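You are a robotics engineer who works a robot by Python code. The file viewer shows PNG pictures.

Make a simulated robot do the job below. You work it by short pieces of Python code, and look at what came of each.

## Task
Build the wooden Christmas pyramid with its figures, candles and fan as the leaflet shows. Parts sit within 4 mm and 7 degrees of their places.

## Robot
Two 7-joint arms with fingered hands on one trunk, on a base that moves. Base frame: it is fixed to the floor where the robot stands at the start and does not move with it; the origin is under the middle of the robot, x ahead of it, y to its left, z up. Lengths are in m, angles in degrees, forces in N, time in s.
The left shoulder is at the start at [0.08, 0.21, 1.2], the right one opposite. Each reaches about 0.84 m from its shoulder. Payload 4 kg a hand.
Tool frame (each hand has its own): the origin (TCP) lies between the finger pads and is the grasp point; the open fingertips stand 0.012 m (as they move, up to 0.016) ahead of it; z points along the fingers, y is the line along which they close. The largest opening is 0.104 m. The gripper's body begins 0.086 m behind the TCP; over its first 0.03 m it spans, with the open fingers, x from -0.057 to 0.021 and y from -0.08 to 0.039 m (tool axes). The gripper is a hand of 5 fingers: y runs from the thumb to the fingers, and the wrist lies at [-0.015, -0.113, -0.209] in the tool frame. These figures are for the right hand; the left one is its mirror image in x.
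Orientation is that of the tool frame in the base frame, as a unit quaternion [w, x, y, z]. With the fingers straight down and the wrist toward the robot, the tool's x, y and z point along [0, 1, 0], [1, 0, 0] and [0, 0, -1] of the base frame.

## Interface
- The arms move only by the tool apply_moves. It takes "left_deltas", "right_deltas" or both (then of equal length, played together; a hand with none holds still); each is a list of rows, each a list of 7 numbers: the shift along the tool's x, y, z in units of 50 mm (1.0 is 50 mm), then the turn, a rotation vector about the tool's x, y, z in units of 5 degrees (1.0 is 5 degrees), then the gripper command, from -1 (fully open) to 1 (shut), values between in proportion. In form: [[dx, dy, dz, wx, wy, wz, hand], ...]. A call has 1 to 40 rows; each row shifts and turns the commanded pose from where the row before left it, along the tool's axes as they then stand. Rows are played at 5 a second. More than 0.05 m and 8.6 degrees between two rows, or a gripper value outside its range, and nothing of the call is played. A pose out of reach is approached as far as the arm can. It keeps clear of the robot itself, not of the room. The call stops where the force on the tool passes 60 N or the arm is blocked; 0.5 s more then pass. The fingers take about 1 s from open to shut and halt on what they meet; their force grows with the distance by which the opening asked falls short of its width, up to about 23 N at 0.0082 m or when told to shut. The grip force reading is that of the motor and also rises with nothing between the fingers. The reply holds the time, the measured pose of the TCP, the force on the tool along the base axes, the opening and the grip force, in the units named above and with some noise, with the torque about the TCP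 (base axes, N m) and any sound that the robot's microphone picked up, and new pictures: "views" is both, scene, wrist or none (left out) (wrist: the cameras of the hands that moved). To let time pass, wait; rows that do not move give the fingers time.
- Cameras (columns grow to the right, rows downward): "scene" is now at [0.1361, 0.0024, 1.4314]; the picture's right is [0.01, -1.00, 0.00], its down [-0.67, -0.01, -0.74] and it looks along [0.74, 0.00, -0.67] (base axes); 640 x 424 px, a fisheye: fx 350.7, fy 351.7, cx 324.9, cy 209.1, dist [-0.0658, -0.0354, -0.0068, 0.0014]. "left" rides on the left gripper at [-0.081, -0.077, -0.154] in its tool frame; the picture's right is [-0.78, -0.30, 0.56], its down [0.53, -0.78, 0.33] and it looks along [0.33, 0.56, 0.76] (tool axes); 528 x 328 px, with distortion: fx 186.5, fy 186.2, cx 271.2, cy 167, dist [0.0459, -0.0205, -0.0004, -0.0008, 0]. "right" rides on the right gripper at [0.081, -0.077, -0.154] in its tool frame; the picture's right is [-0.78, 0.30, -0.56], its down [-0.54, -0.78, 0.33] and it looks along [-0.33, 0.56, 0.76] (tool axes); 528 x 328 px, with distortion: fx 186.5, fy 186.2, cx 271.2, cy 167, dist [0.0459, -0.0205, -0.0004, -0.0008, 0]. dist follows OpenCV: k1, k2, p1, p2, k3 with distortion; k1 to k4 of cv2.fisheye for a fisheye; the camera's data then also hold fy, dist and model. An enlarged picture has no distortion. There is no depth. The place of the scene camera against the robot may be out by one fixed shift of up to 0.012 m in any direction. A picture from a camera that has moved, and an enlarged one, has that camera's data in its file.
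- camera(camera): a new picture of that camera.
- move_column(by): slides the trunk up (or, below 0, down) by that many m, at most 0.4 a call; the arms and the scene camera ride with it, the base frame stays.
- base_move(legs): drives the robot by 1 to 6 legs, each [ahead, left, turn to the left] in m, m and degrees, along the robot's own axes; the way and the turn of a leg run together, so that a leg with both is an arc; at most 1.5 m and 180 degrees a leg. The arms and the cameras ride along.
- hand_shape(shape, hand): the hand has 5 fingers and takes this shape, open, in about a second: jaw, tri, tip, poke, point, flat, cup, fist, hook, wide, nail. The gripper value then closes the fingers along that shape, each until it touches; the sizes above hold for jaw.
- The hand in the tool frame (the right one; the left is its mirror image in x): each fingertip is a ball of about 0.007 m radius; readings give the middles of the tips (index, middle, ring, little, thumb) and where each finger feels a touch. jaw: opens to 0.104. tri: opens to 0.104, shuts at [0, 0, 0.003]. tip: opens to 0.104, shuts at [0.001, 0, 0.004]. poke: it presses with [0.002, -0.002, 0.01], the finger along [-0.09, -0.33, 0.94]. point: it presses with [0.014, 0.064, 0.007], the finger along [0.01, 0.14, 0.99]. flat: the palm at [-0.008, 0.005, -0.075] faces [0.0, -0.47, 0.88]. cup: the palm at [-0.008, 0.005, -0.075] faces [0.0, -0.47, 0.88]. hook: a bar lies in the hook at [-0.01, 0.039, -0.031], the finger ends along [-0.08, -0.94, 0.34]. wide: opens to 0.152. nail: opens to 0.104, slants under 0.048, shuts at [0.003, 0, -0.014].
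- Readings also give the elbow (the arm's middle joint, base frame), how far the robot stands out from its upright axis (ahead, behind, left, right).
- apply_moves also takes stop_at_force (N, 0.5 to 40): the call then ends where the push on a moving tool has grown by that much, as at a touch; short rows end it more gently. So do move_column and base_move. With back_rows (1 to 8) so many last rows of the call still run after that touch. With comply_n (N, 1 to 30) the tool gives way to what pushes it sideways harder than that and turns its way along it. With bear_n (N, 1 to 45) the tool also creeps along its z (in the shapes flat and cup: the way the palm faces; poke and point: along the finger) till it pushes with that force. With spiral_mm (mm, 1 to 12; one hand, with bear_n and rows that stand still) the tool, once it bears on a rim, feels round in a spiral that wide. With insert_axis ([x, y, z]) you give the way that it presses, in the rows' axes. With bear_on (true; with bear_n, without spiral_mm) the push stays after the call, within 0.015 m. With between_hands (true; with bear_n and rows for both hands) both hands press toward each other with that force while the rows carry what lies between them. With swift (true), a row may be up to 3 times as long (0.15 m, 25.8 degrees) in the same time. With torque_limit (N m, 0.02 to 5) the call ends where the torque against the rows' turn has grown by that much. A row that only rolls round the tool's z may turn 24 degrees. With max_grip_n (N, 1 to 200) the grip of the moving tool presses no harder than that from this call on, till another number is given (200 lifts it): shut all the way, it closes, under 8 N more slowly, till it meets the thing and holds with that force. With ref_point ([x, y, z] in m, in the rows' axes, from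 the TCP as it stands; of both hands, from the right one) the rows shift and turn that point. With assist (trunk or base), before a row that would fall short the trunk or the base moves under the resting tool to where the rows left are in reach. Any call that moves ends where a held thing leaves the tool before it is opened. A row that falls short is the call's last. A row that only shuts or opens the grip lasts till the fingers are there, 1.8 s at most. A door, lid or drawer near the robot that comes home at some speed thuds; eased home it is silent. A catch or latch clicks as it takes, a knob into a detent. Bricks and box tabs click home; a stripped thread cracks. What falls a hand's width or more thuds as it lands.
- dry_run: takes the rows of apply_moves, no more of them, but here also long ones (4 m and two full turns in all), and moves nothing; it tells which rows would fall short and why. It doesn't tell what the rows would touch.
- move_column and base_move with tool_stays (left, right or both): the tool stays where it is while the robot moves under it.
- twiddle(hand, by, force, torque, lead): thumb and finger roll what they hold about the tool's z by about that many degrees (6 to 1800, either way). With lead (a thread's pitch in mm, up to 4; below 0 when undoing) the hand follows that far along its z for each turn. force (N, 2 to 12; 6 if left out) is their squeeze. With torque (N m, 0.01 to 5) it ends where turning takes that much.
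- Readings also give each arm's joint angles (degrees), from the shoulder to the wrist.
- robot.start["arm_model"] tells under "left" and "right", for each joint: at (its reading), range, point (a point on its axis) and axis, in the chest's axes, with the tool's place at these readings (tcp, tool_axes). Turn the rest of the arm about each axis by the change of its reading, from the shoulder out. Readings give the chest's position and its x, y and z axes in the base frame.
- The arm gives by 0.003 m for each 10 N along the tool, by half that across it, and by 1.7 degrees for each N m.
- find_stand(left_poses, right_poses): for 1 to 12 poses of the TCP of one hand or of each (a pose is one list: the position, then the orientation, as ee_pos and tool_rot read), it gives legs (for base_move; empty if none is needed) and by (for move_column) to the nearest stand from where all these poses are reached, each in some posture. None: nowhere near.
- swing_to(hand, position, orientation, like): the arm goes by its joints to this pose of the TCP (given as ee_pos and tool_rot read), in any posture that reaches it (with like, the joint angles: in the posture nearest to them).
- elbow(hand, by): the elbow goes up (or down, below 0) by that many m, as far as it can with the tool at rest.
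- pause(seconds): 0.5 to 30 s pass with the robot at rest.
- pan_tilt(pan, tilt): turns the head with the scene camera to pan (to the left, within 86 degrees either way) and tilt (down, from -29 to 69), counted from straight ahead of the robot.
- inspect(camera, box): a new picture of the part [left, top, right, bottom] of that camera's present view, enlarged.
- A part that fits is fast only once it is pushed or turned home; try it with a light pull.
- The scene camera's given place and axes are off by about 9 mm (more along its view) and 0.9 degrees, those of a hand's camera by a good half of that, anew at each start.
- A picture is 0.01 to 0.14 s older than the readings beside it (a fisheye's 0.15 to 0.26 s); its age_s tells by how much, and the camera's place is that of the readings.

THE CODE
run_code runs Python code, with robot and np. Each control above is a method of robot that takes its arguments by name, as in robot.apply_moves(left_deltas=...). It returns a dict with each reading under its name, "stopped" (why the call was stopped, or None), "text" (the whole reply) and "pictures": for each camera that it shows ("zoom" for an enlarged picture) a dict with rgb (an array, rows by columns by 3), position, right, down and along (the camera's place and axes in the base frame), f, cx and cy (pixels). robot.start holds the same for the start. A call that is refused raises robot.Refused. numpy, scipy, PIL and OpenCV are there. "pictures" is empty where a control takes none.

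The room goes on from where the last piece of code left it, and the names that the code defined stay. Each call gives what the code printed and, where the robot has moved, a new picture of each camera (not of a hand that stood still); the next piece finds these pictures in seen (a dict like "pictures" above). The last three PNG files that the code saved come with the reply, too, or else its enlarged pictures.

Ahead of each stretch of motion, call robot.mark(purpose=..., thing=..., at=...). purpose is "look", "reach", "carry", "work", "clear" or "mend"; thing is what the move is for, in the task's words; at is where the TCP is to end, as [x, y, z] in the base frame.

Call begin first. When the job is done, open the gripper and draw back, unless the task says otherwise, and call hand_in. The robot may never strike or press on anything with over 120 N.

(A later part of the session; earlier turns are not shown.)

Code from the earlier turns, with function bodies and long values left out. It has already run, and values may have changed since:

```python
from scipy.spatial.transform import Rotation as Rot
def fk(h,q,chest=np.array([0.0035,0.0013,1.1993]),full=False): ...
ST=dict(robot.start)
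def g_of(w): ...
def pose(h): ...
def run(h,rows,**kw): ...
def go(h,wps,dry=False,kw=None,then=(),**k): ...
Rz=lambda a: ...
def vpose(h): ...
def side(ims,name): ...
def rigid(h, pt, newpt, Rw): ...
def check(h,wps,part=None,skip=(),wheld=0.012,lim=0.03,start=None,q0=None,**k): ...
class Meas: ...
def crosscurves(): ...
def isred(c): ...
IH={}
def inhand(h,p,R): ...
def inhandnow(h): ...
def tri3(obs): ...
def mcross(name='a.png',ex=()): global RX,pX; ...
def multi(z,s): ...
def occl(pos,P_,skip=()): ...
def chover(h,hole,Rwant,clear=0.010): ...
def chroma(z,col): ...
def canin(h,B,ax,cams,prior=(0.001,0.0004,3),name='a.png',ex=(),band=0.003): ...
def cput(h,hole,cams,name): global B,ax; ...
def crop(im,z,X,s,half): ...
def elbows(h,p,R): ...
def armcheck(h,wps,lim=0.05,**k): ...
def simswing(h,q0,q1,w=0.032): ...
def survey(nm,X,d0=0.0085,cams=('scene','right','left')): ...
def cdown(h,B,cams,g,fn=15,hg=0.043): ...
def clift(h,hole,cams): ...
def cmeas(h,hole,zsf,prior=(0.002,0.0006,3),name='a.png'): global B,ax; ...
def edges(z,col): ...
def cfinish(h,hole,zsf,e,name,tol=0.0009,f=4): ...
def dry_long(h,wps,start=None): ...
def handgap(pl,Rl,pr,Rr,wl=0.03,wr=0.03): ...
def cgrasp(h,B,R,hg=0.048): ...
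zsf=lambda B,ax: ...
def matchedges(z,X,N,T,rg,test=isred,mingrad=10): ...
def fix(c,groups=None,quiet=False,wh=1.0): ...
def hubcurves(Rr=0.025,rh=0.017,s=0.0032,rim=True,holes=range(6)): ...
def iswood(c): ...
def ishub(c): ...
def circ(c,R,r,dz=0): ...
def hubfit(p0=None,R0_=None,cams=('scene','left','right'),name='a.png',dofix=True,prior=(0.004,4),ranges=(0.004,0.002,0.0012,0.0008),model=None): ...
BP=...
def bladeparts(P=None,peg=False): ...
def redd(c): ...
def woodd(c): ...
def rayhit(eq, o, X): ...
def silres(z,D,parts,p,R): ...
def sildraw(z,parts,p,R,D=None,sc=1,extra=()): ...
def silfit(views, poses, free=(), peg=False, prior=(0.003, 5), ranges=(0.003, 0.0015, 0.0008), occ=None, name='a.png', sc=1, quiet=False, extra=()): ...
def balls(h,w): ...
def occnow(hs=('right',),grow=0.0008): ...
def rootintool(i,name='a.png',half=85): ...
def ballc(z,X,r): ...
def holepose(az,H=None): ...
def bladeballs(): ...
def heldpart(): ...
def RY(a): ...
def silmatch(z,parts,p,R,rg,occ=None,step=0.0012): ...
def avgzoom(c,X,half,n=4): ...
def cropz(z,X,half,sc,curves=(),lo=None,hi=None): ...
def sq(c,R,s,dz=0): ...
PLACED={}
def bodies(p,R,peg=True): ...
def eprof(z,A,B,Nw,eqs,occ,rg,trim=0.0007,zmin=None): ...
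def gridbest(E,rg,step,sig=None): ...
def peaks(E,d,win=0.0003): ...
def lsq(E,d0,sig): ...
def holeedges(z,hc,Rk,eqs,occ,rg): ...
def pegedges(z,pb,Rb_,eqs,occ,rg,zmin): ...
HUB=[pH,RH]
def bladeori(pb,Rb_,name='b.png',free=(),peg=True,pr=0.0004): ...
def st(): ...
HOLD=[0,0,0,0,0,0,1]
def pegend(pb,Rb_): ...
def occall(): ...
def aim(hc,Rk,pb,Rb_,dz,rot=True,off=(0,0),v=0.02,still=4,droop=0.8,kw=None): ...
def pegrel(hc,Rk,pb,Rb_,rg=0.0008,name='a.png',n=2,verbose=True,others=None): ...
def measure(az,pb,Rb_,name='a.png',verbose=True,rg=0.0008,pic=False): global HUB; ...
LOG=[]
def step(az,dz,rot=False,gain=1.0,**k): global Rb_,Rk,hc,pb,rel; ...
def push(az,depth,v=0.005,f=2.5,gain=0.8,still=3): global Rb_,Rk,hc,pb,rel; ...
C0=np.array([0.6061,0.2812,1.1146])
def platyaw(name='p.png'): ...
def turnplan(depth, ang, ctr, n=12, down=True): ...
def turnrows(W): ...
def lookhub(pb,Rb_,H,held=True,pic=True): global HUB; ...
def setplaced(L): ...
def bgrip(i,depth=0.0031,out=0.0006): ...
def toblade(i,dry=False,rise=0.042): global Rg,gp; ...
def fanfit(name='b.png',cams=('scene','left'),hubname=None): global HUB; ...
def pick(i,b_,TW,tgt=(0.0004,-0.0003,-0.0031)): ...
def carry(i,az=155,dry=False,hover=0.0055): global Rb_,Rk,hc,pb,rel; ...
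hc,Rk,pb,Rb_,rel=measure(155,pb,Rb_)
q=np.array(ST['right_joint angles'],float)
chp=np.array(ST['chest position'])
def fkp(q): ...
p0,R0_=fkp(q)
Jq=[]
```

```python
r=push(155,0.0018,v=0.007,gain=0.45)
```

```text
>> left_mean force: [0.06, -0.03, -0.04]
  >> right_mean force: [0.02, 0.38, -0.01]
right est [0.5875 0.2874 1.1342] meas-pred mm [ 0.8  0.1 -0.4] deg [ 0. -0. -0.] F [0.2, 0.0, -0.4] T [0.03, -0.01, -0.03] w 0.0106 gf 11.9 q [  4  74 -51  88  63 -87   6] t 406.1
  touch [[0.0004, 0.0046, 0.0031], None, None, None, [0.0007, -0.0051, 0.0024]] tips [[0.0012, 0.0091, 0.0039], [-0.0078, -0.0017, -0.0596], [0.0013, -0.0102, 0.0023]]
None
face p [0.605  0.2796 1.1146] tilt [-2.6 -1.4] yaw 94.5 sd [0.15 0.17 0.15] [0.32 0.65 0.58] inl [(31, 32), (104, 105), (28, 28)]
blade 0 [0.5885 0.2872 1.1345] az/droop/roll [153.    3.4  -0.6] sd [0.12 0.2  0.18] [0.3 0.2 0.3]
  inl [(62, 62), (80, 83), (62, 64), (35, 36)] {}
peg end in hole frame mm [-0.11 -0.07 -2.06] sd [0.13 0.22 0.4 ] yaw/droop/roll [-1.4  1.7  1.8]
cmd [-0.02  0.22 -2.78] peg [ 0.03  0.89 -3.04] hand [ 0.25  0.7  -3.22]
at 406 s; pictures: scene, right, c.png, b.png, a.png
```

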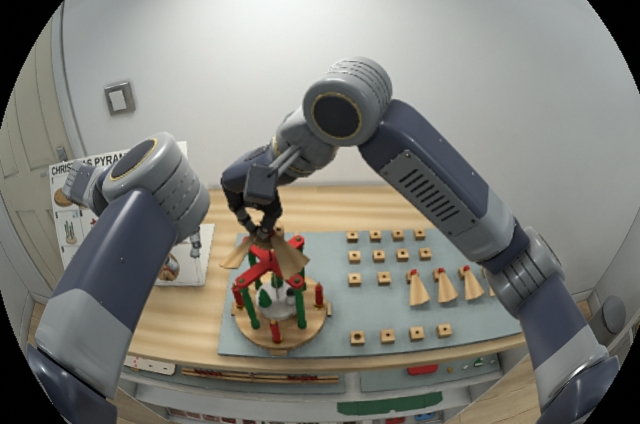

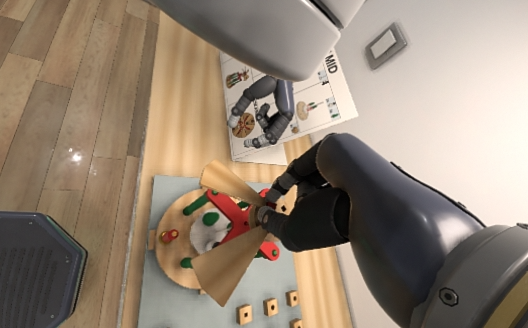

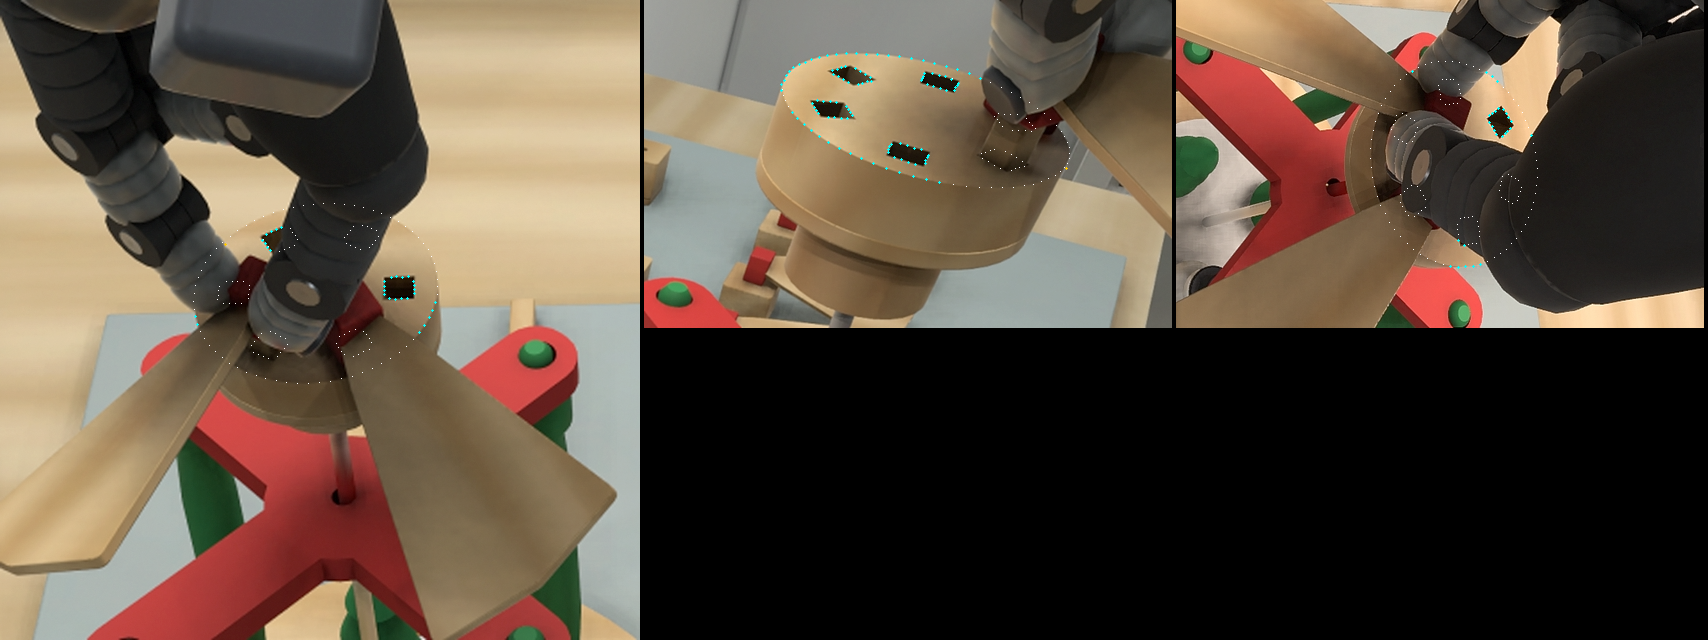

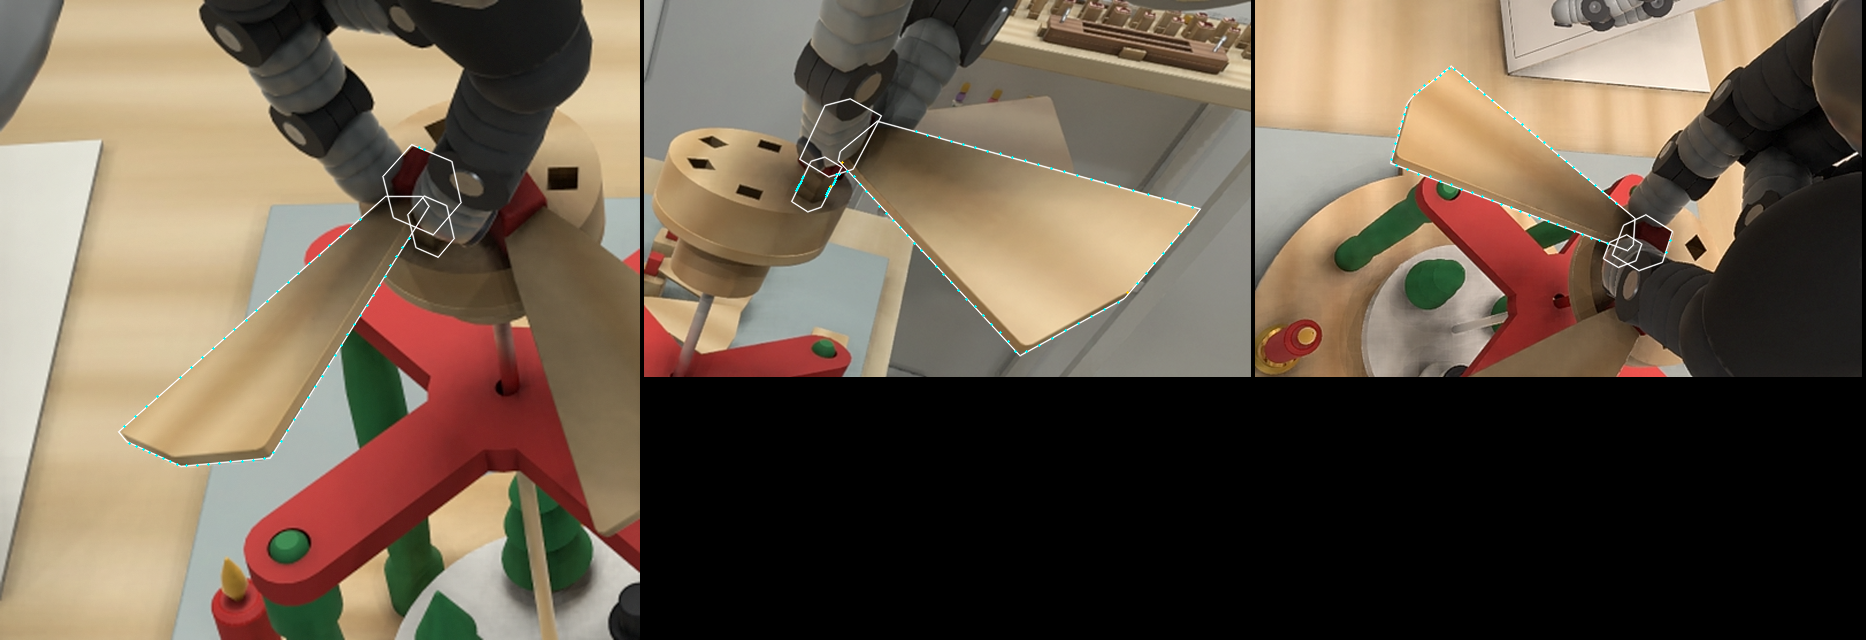

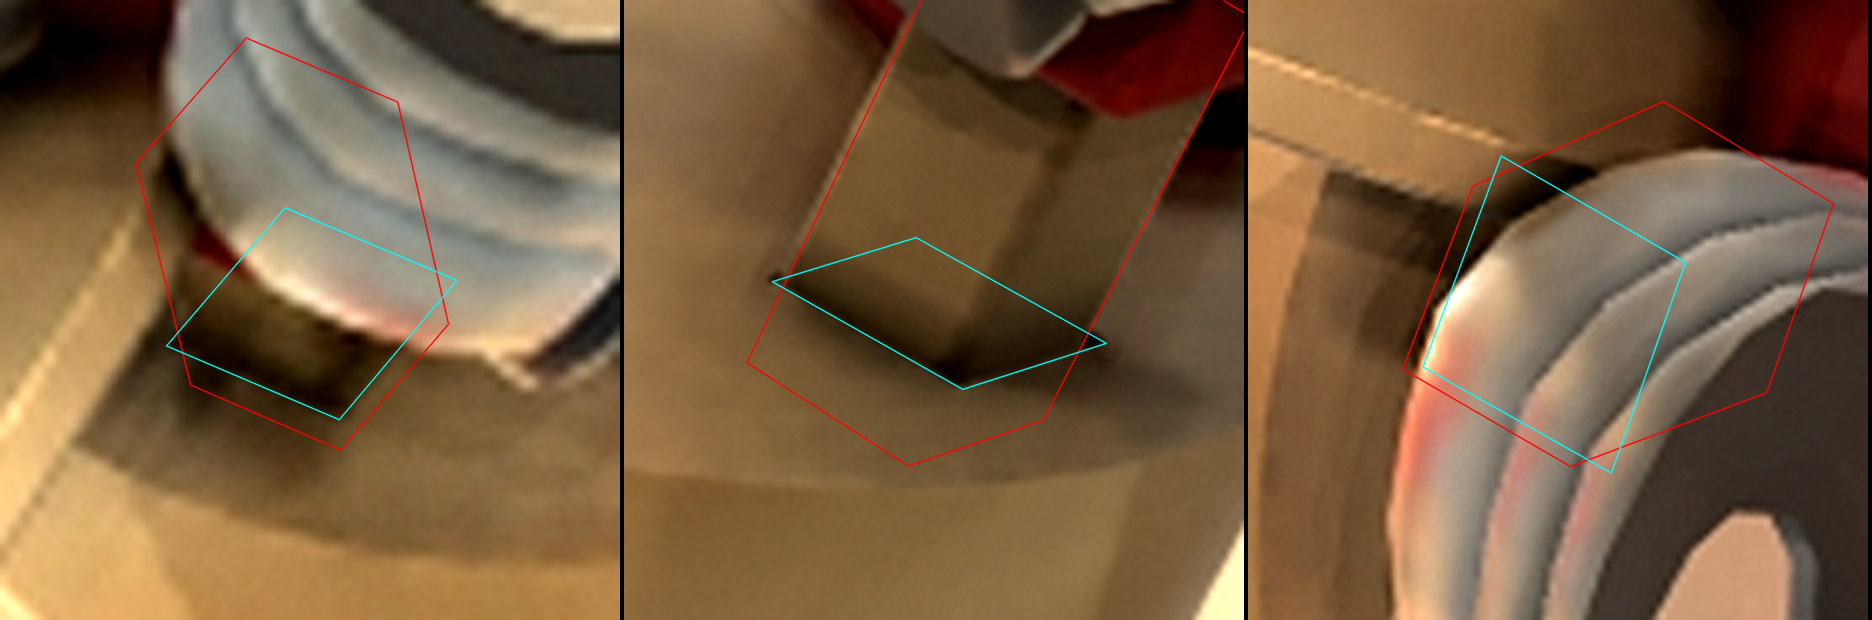

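```python
def tipgaps(dzs=(0,0.002,0.003,0.004,0.005,0.006,0.007),ws=(0,0.003)):
    pv,Rv=vpose('right');T=np.array(ST['right_fingertips'])[[0,4]];print('tips in blade frame',((pv+T@Rv.T-pb)@Rb_*1e3).round(1).tolist())
    for k,(p_,R_) in PLACED.items():
        for nm,t,s in(('index',T[0],1),('thumb',T[1],-1)):
            o=[]
            for w in ws:
                for dz in dzs:
                    X=R_.T@(pv+Rv@(t+[0,s*w,0])-[0,0,dz]-p_);d=np.abs(X-[0,0,-BP['h']/2])-[0.0049,0.0049,BP['h']/2];o.append(np.linalg.norm(np.maximum(d,0))-0.007)
            if min(o)<0.004:print(k,nm,(R_.T@(pv+Rv@t-p_)*1e3).round(1),'gap',(np.array(o).reshape(len(ws),-1)*1e3).round(1).tolist())
tipgaps()
z1=avgzoom('scene',pb,16,2);z3=avgzoom('right',pb+Rb_@[0,0.01,-0.008],36,2)
side([cropz(z1,pb+Rb_@[0,0.01,-0.008],100,4),cropz(z3,pb+Rb_@[0,0.01,-0.008],160,2.5)],'a.png')
```

```text
tips in blade frame [[1.8, -10.3, -3.1], [1.5, 9.1, -2.1]]
0 thumb [ -1.4 -12.9   5.4] gap [[2.6, 1.7, 1.3, 1.1, 1.0, 1.0, 1.0], [1.5, 0.4, -0.0, -0.3, -0.4, -0.4, -0.4]]
at 406 s; pictures: a.png
```

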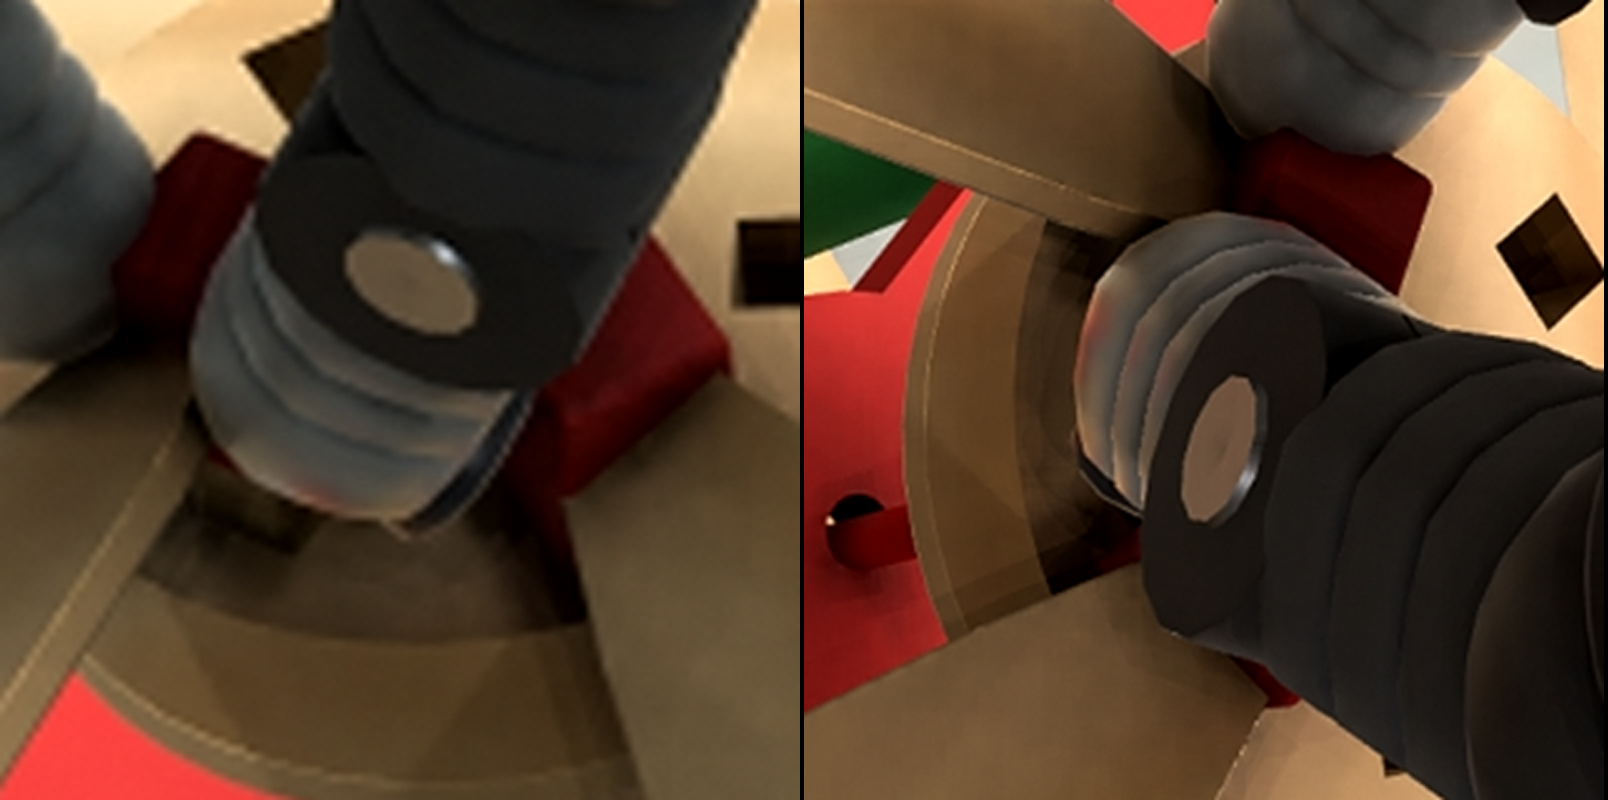

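```python
def turn(i,depth,ang,dry=False,n=14):
    global pb,Rb_
    p,R=pose('right');pv,Rv=vpose('right');d=-Rk[:,2]*(depth+rel[2]);W=[(p+d,R,1)];arm=pv+d-C0
    for k in range(1,n+1):
        s=k/n;s=0.5*s+0.5*(0.5-0.5*np.cos(np.pi*s));Q=Rz(ang*s);W.append((p+d+(Q@arm-arm),Q@R,1))
    rows=turnrows(W);t=robot.dry_run(right_deltas=rows)['text'].split('\n')[0];print(t)
    if dry or 'every row' not in t:return
    robot.mark(purpose='work',thing=f'blade {i+1} and hub',at=[round(float(x),4) for x in W[-1][0]])
    r=run('right',rows+[HOLD]*3,stop_at_force=4);print(r['stopped'])
    Q=Rz(ang);mv=lambda p_,R_:(C0+Q@(p_-C0),Q@R_);setplaced([mv(*v) for v in PLACED.values()])
    fix('right',quiet=True);pb,Rb_=lookhub(*inhandnow('right'),list(mv(*HUB)))
turn(1,0.0052,60.5)
fanfit(name=None);tipgaps(dzs=(0,0.001,0.002))
```

```text
every row is in reach
  >> left_mean force: [0.03, 0.02, -0.02]
  >> right_mean force: [-0.04, -0.06, 0.2]
right est [0.5898 0.2692 1.1309] meas-pred mm [-0.6  1.2 -0.4] deg [ 0.2  0.1 -0.2] F [-0.1, 0.3, -0.1] T [0.0, -0.01, -0.01] w 0.0108 gf 11.7 q [  -4   80  -45   55   92 -104  -64] t 410.7
  touch [[0.0015, 0.0053, 0.0029], None, None, None, [0.0017, -0.0056, 0.0017]] tips [[0.001, 0.0086, 0.0032], [-0.0078, -0.0017, -0.0596], [0.0013, -0.0102, 0.0023]]
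None
scene fix holes 12 res 0.33 edges (214, 0.08) corr [ 0.1 -0.4 -0. ] [-0.03  0.02 -0.06]
left fix holes 8 res 0.17 edges (298, 0.09) corr [ 0.1 -0.1  0.3] [ 0.1   0.19 -0.1 ]
right fix holes 2 res 0.36 edges (95, 0.08) corr [0.7 0.5 0.5] [ 0.02  0.04 -0.  ]
face p [0.6055 0.2804 1.1148] tilt [ 0.2 -3.2] yaw 154.7 sd [0.21 0.41 0.23] [0.49 0.67 0.85] inl [(16, 25), (93, 95), (11, 20)]
blade 0 [0.5913 0.27   1.1309] az/droop/roll [-146.     2.3   -0.4] sd [0.2  0.25 0.23] [0.5 0.2 0.3]
  inl [(37, 60), (50, 53), (36, 68)] {}
root foot in hole frame mm [-0.09  0.26  4.27] yaw/droop/roll [-0.6  0.7  2.3]
face p [0.6054 0.2809 1.115 ] tilt [ 0.2 -3.3] yaw 154.6 sd [0.22 0.34 0.21] [0.5  0.67 0.94] inl [(24, 25), (92, 94)]
 blade 1 az 274.8 foot in hole mm [0.3 0.3 1. ] yaw/droop/roll [0.2 2.2 0.2]
tips in blade frame [[1.7, -10.2, -2.6], [1.9, 8.6, -2.4]]
0 thumb [ -0.6 -12.4   1. ] gap [[0.6, 0.5, 0.5], [-0.9, -1.0, -1.0]]
at 411 s; pictures: scene, right, c.png, b.png
```

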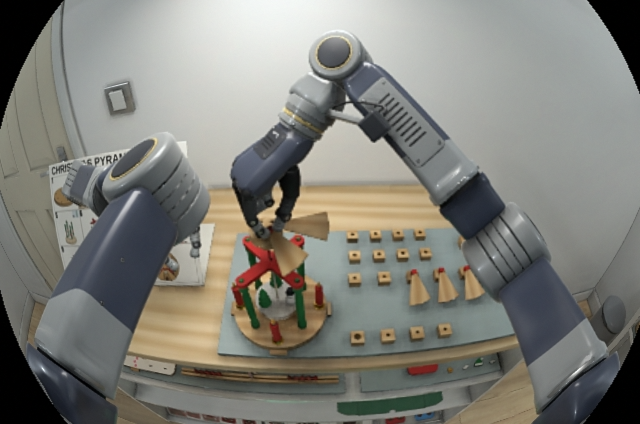

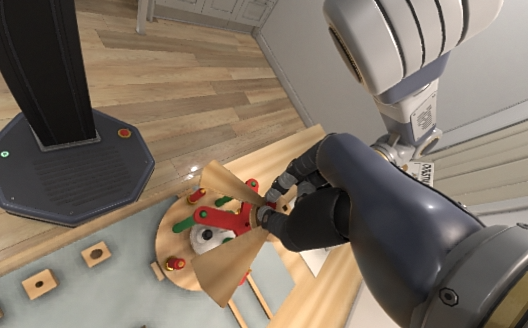

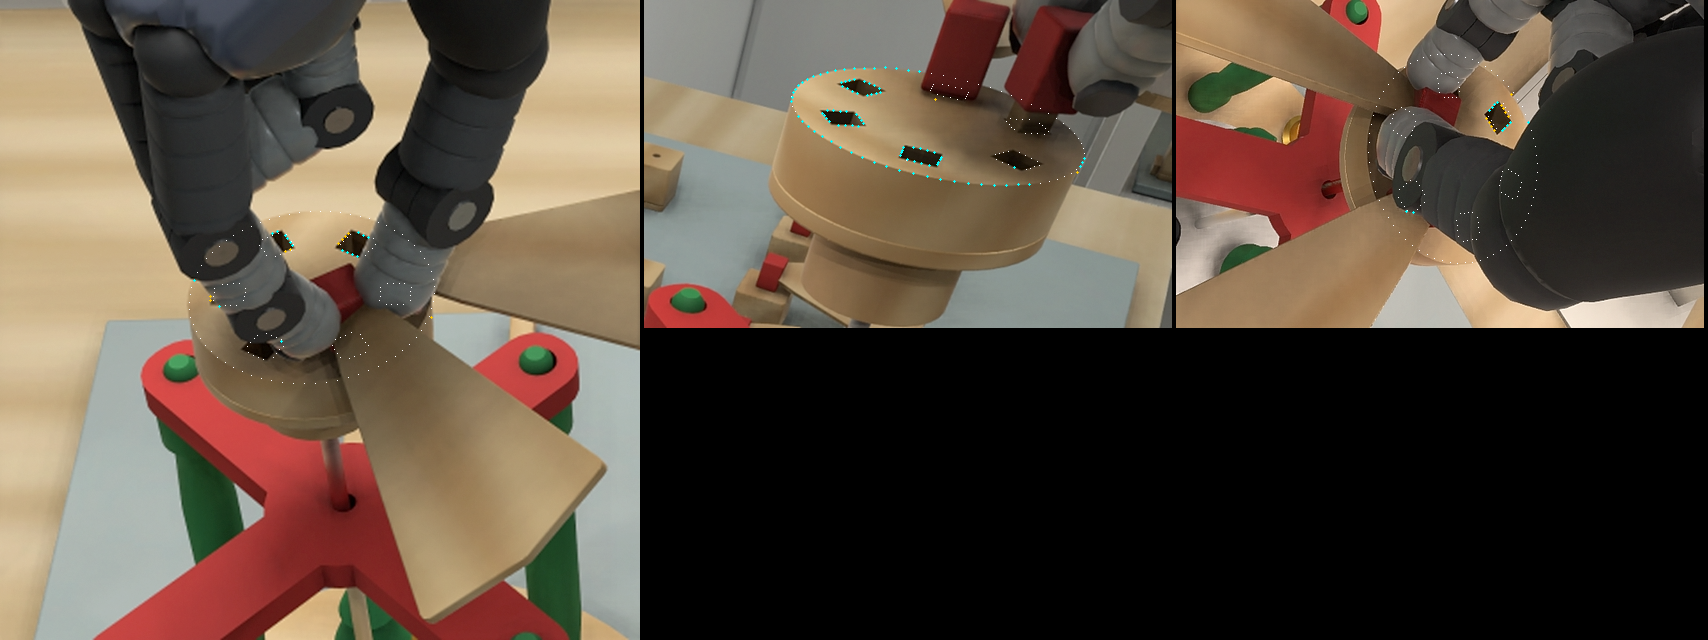

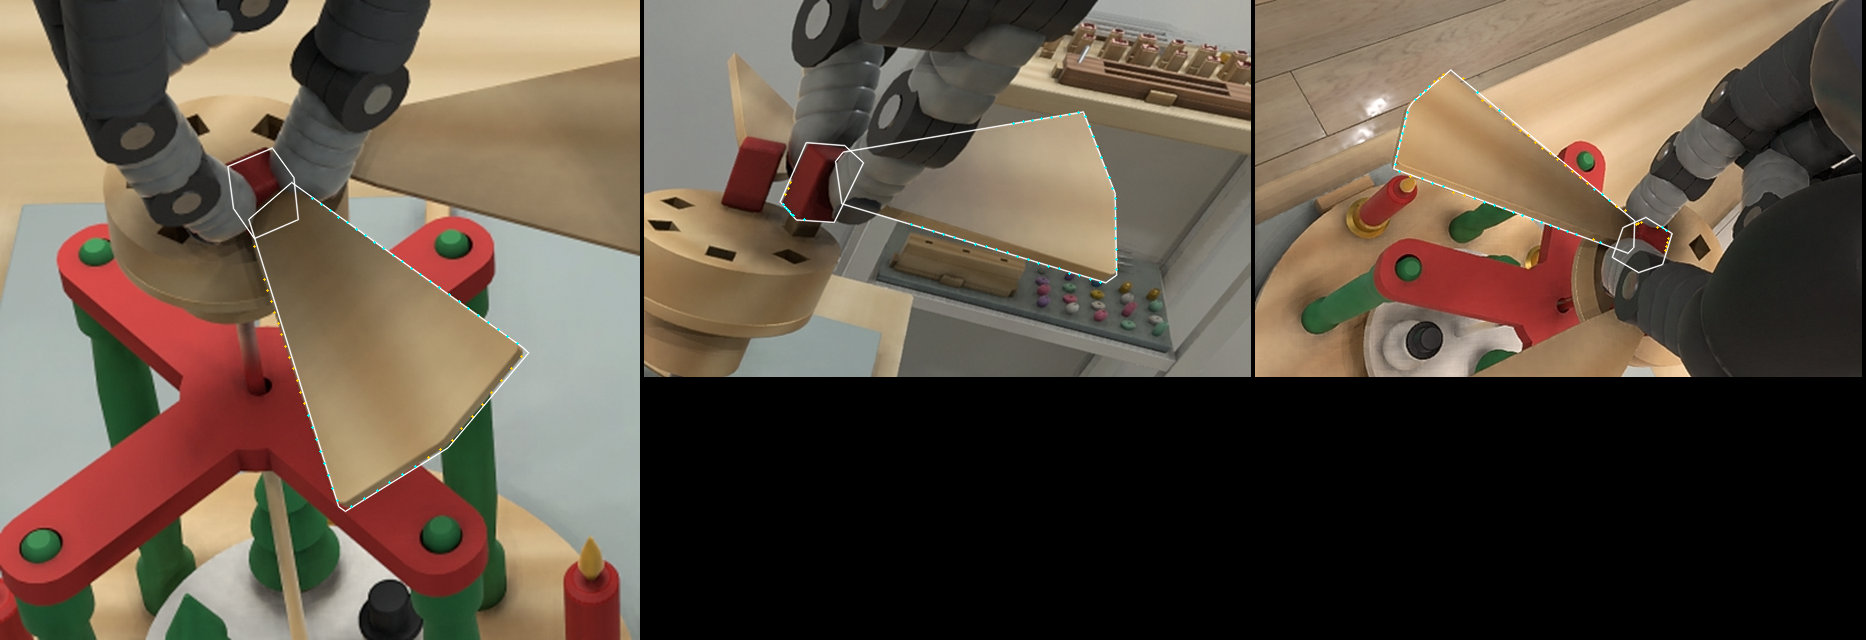

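```python
def letgo(i,side_=0.0011,w=0.0125):
    global pb,Rb_
    p,R=pose('right');robot.mark(purpose='clear',thing=f'blade {i+1}',at=[round(float(x),4) for x in p+[0,0,0.002]]);g=g_of(w)
    r=run('right',[[0.01,side_/0.05*0.8,-0.008,0,0,0,g],[0.016,side_/0.05*0.2,-0.03,0,0,0,g],[0,0,0,0,0,0,g],[0,0,0,0,0,0,g]])
    print('touch',ST.get('right_touch'),[ST['right_fingertips'][k] for k in(0,4)])
    pb,Rb_=lookhub(pb-[0,0,0.002],Rb_@RY(2),HUB,held=False);tipgaps(dzs=(0,),ws=(0,))
letgo(1)
```

```text
>> left_mean force: [-0.27, 0.09, 0.05]
  >> right_mean force: [-0.14, 0.13, -0.31]
right est [0.5882 0.2694 1.1329] meas-pred mm [0.3 0.2 0.1] deg [ 0.1  0.1 -0.1] F [0.0, 0.2, -0.6] T [-0.01, -0.01, -0.01] w 0.0135 gf 0.1 q [  -4   80  -45   55   92 -104  -64] t 412.0
  touch [[0.0013, 0.0051, 0.0028], None, None, None, [0.0011, -0.005, 0.0023]] tips [[0.0011, 0.0107, 0.0027], [-0.0078, -0.0017, -0.0596], [0.0006, -0.0118, 0.0018]]
touch [[0.0013, 0.0051, 0.0028], None, None, None, [0.0011, -0.005, 0.0023]] [[0.0011, 0.0107, 0.0027], [0.0006, -0.0118, 0.0018]]
scene fix holes 12 res 0.37 edges (216, 0.09) corr [0.1 0.  0.2] [-0.    0.02 -0.07]
left fix holes 8 res 0.16 edges (296, 0.08) corr [ 0.4 -0.5  0.3] [ 0.06  0.16 -0.1 ]
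right fix holes 0 res None edges (96, 0.09) corr [ 2.  -0.4  1. ] [ 0.03  0.04 -0.03]
face p [0.6061 0.2817 1.1146] tilt [ 0.4 -2.5] yaw 153.7 sd [0.19 0.22 0.16] [0.48 0.54 0.73] inl [(28, 31), (98, 99), (20, 22)]
blade 0 [0.59   0.2708 1.1319] az/droop/roll [-146.1    7.2   -1.8] sd [0.16 0.25 0.36] [0.5 0.4 0.3]
  inl [(46, 69), (38, 48), (71, 80)] {}
root foot in hole frame mm [ 0.76 -0.42  5.46] yaw/droop/roll [0.5 6.1 0.5]
tips in blade frame [[2.0, -12.0, -0.6], [1.3, 10.5, -0.2]]
0 thumb [ -0.3 -12.2   4.1] gap [[1.4]]
at 412 s; pictures: scene, c.png, b.png
```

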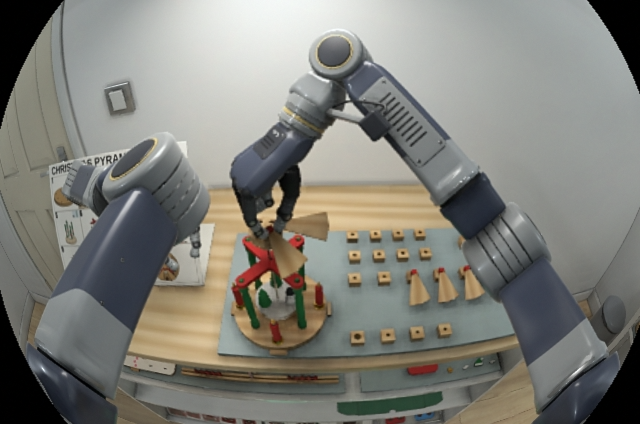

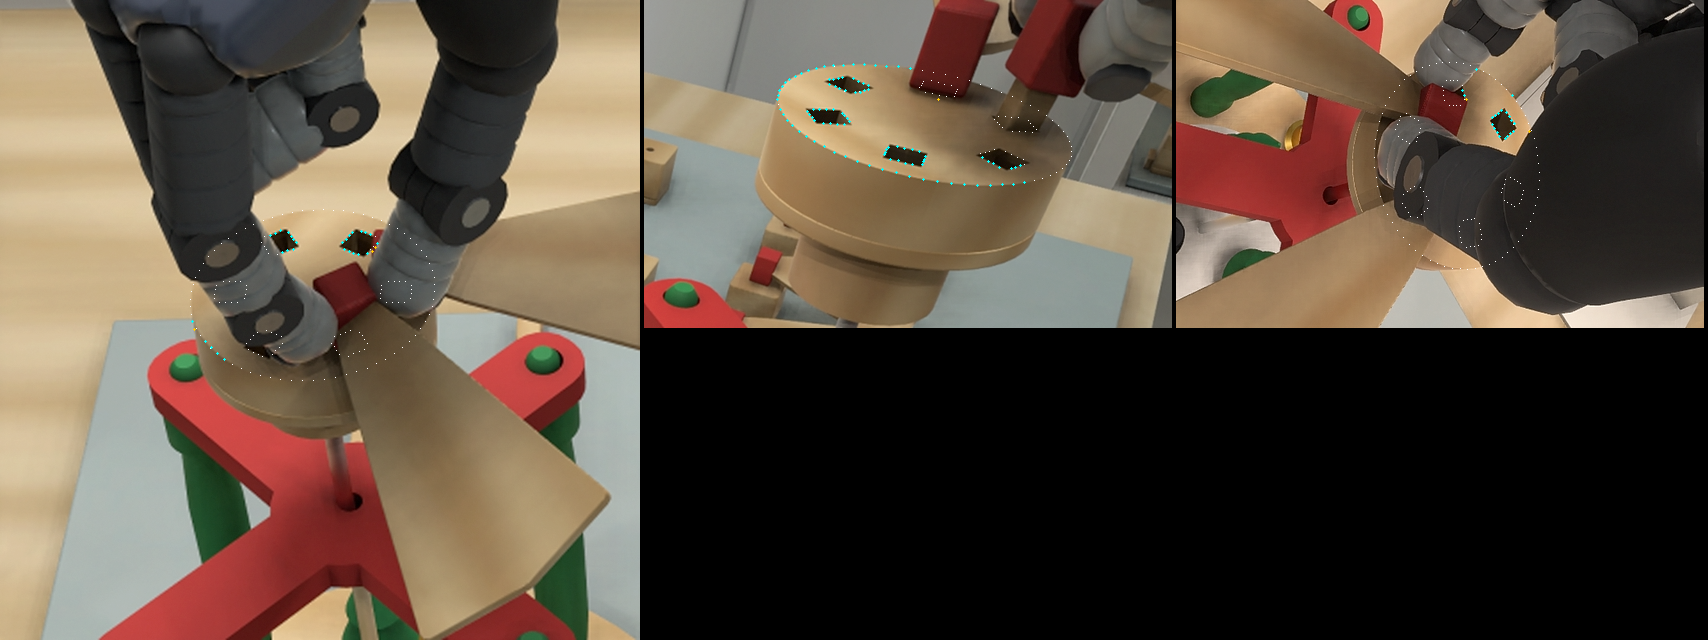

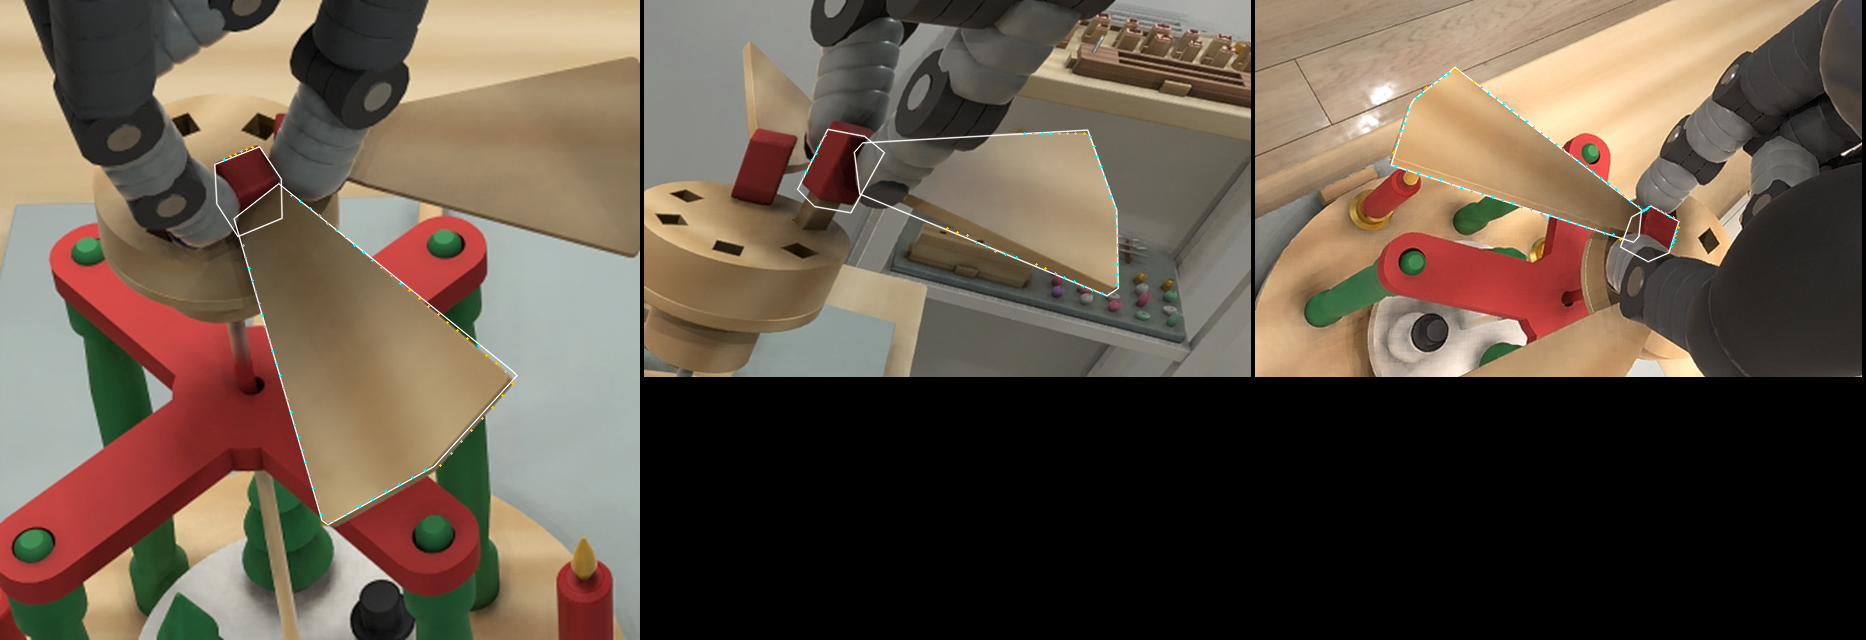

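```python
pb,Rb_=lookhub(pb+[0,0,0.0012],Rb_@RY(2),HUB,held=True,pic=False)
g=g_of(0.0125);p,R=pose('right')
robot.mark(purpose='mend',thing='blade 2',at=[round(float(x),4) for x in p-[0,0,0.003]])
r=run('right',[[-0.005,0,0.02,0,0,0,g]]*3+[[0,0,0,0,0,0,g]]*3,stop_at_force=2.5);print(r['stopped'])
pb,Rb_=lookhub(pb-[0,0,0.002],Rb_@RY(-2),HUB,held=False);tipgaps(dzs=(0,),ws=(0,0.002))
```

```text
face p [0.6061 0.2817 1.1146] tilt [ 0.4 -2.5] yaw 153.8 sd [0.18 0.21 0.16] [0.47 0.54 0.68] inl [(28, 32), (98, 99), (22, 24)]
blade 0 [0.5898 0.2701 1.1331] az/droop/roll [-146.5    8.4   -2.1] sd [0.16 0.22 0.2 ] [0.4 0.2 0.3]
  inl [(34, 68), (53, 59), (70, 77)] {}
root foot in hole frame mm [ 1.07 -0.13  6.7 ] yaw/droop/roll [0.1 7.3 0.3]
  >> left_mean force: [0.07, 0.17, 0.21]
  >> right_mean force: [0.16, -0.34, 1.17]
right est [0.5882 0.2701 1.1301] meas-pred mm [-1.6  0.4  0.6] deg [ 0.1  0.1 -0.1] F [-0.4, -0.7, 1.0] T [0.01, 0.01, 0.02] w 0.0128 gf 0.1 q [  -4   79  -45   56   92 -104  -64] t 413.3
  touch [[0.0018, 0.0055, 0.0032], None, None, None, [0.0014, -0.0047, 0.0018]] tips [[0.0015, 0.0099, 0.003], [-0.0078, -0.0017, -0.0596], [0.0015, -0.0108, 0.0007]]
None
scene fix holes 12 res 0.35 edges (209, 0.09) corr [ 0.1 -0.1  0.1] [-0.01  0.03 -0.06]
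left fix holes 8 res 0.17 edges (279, 0.09) corr [ 0.4 -0.2  0.2] [ 0.09  0.17 -0.1 ]
right fix holes 2 res 0.37 edges (98, 0.08) corr [ 0.6 -0.2 -0.1] [ 0.01 -0.01 -0.05]
face p [0.6057 0.2815 1.1145] tilt [-0.8 -2.8] yaw 153.3 sd [0.19 0.2  0.15] [0.46 0.53 0.71] inl [(26, 30), (98, 102), (24, 27)]
blade 0 [0.588  0.2699 1.1323] az/droop/roll [-147.    11.5   -0.4] sd [0.17 0.2  0.19] [0.4 0.2 0.3]
  inl [(64, 70), (53, 58), (65, 76)] {}
root foot in hole frame mm [ 1.44 -0.21  6.45] yaw/droop/roll [0.1 9.3 1.6]
tips in blade frame [[2.0, -11.3, -3.6], [1.3, 9.4, -2.3]]
0 thumb [ -0.5 -14.6   2.5] gap [[3.0], [2.1]]
at 413 s; pictures: scene, c.png, b.png
```

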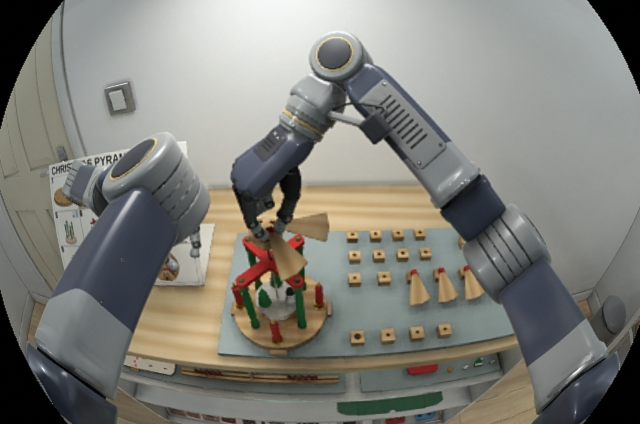

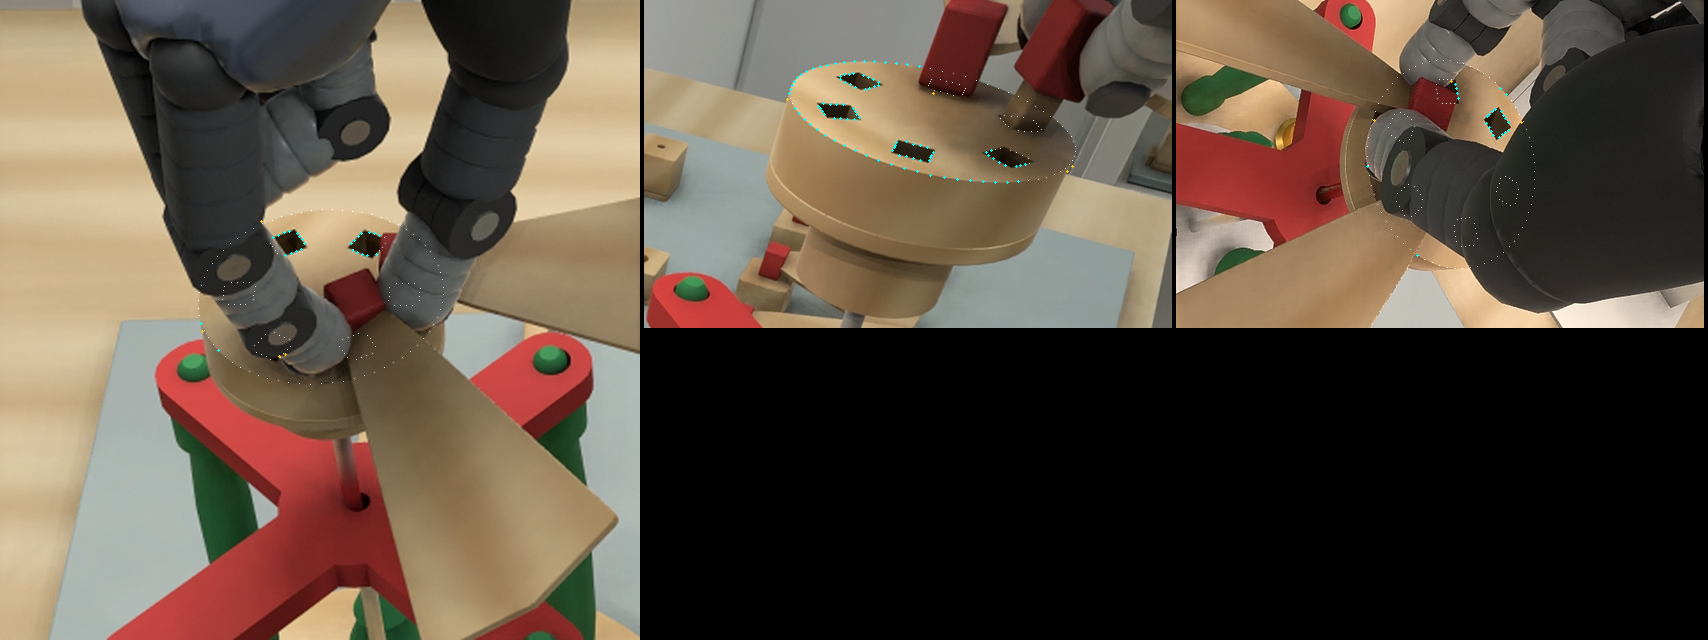

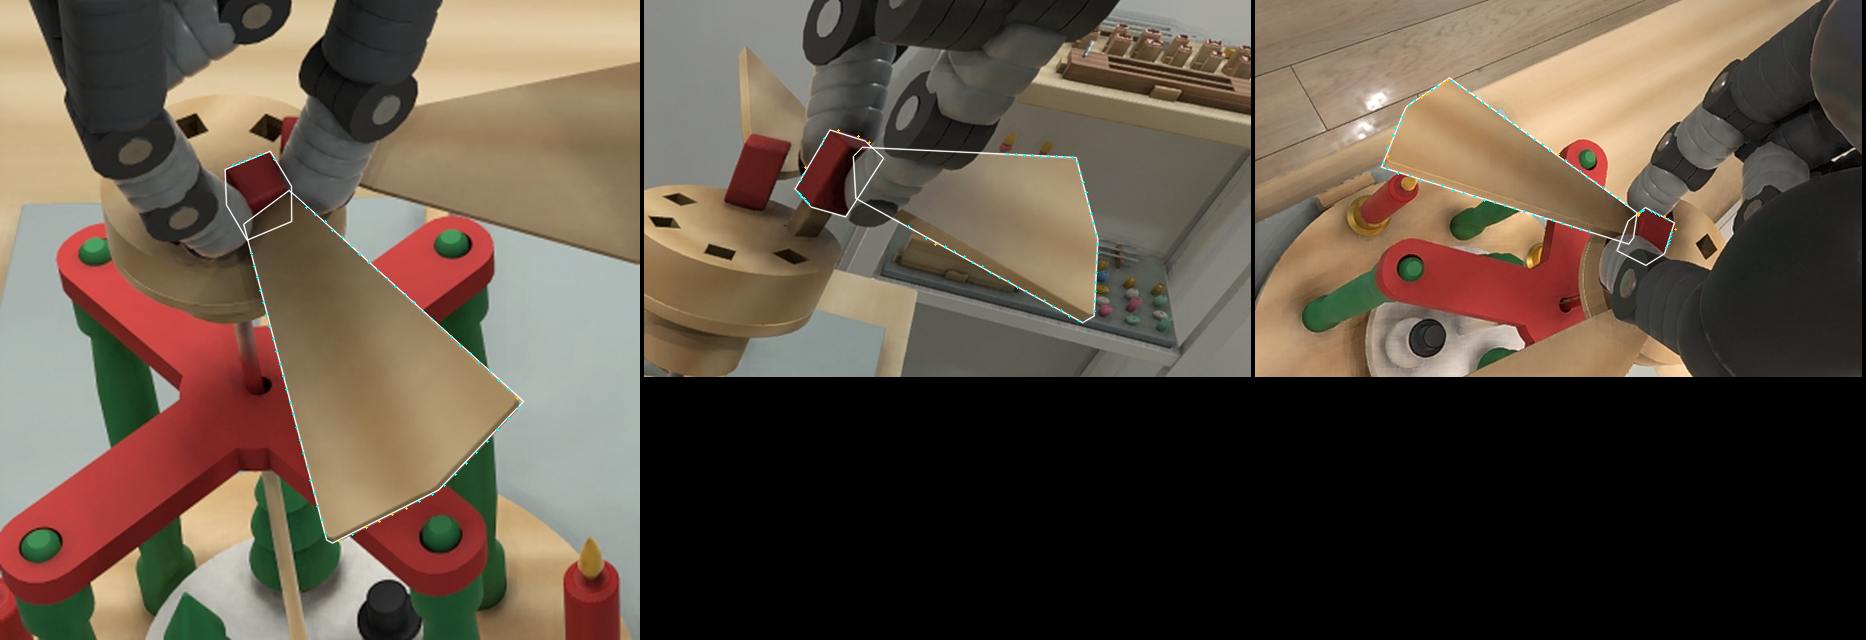

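```python
robot.mark(purpose='mend',thing='blade 2',at=[0.590,0.271,1.128])
r=run('right',[[0,0,-0.008,0,0,0,g_of(0.007)],HOLD,HOLD],max_grip_n=12)
pb,Rb_=lookhub(pb,Rb_,HUB,held=True,pic=False);hc,Rk=holepose(215)
piv=pegend(pb,Rb_)+0.002*Rb_[:,2];Rw=(Rk@RY(0.5))@Rb_.T;print(np.degrees(Rot.from_matrix(Rw).as_rotvec()))
Rw=Rot.from_rotvec(Rot.from_matrix(Rw).as_rotvec()*[1,1,0]).as_matrix()
pt_,Rt_=rigid('right',piv,piv+[0,-0.0005,-0.0005],Rw)
check('right',[(pt_,Rt_,1)],wheld=0.005,lim=0.012)
r=go('right',[(pt_,Rt_,1)],wv=8,v=0.01,then=[HOLD]*3,kw=dict(stop_at_force=3));print(r['stopped'])
pb,Rb_=lookhub(piv+Rw@(pb-piv),Rw@Rb_,HUB,held=True);tipgaps(dzs=(0,0.002,0.004),ws=(0,0.0035))
```

```text
>> left_mean force: [-0.09, 0.22, -0.31]
  >> right_mean force: [-0.33, -0.29, 1.22]
right est [0.5878 0.2702 1.1305] meas-pred mm [-1.   0.3  0. ] deg [ 0.1  0.  -0.1] F [0.8, -0.2, 0.9] T [0.02, -0.01, 0.01] w 0.0085 gf 11.8 q [  -4   79  -45   56   92 -104  -64] t 414.5
  touch [[0.002, 0.004, 0.0032], None, None, None, [0.0007, -0.0058, 0.0018]] tips [[0.0015, 0.0092, 0.0044], [-0.0096, -0.0028, -0.0582], [0.0009, -0.0109, 0.0022]]
face p [0.6056 0.2818 1.1145] tilt [-1.  -2.5] yaw 156.2 sd [0.2  0.21 0.15] [0.46 0.55 0.75] inl [(27, 33), (96, 98), (22, 26)]
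blade 0 [0.5885 0.2694 1.1324] az/droop/roll [-144.    11.4    0.9] sd [0.21 0.23 0.22] [0.5 0.3 0.3]
  inl [(42, 68), (40, 50), (62, 71)] {}
root foot in hole frame mm [ 1.44 -0.    6.5 ] yaw/droop/roll [0.1 9.2 2.3]
[-3.2559  8.3458  0.369 ]
  clear mm (row,ball): {'fan0r': (-1, 3, 16), 'fan0l': (2, 3, 16), 'hub': (4, 3, 16), 'fan0m': (4, 3, 16), 'fan0h': (6, 3, 17)} q end [  -9.   83.  -45.   40.   94. -109.  -67.]
  >> left_mean force: [-0.12, -0.07, -0.03]
  >> right_mean force: [-0.41, 0.25, -0.11]
right est [0.5907 0.2706 1.1303] meas-pred mm [ 0.4 -0.4 -0.4] deg [-0.1 -0.4  0. ] F [0.7, -0.7, 0.4] T [-0.01, 0.01, 0.02] w 0.0091 gf 11.7 q [  -8   83  -45   42   94 -109  -65] t 416.9
  touch [[0.0007, 0.0055, 0.0033], None, None, None, [0.0021, -0.0049, 0.0027]] tips [[0.0011, 0.0087, 0.0037], [-0.0087, -0.0016, -0.0575], [0.0012, -0.0098, 0.0023]]
None
scene fix holes 12 res 0.44 edges (217, 0.08) corr [0.3 0.9 0.3] [ 0.05  0.02 -0.11]
left fix holes 8 res 0.15 edges (292, 0.08) corr [ 1.1 -0.2 -0. ] [ 0.09  0.07 -0.05]
right fix holes 2 res 0.38 edges (100, 0.09) corr [1.8 0.2 0.6] [-0.01  0.04 -0.09]
face p [0.6068 0.2811 1.1146] tilt [-0.5 -2.8] yaw 155.1 sd [0.22 0.27 0.24] [0.65 1.01 0.89] inl [(23, 27), (71, 73), (14, 15)]
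blade 0 [0.592  0.2706 1.1319] az/droop/roll [-146.9    3.     0.1] sd [0.19 0.24 0.21] [0.5 0.3 0.4]
  inl [(37, 65), (32, 53), (64, 74)] {}
root foot in hole frame mm [ 0.34 -0.06  5.6 ] yaw/droop/roll [-1.9  1.1  2.2]
tips in blade frame [[1.8, -10.4, -3.9], [1.5, 8.2, -4.0]]
0 thumb [ -1.6 -11.6   0.5] gap [[-0.3, -0.3, -0.3], [-2.0, -2.0, -2.0]]
at 417 s; pictures: scene, right, c.png, b.png
```

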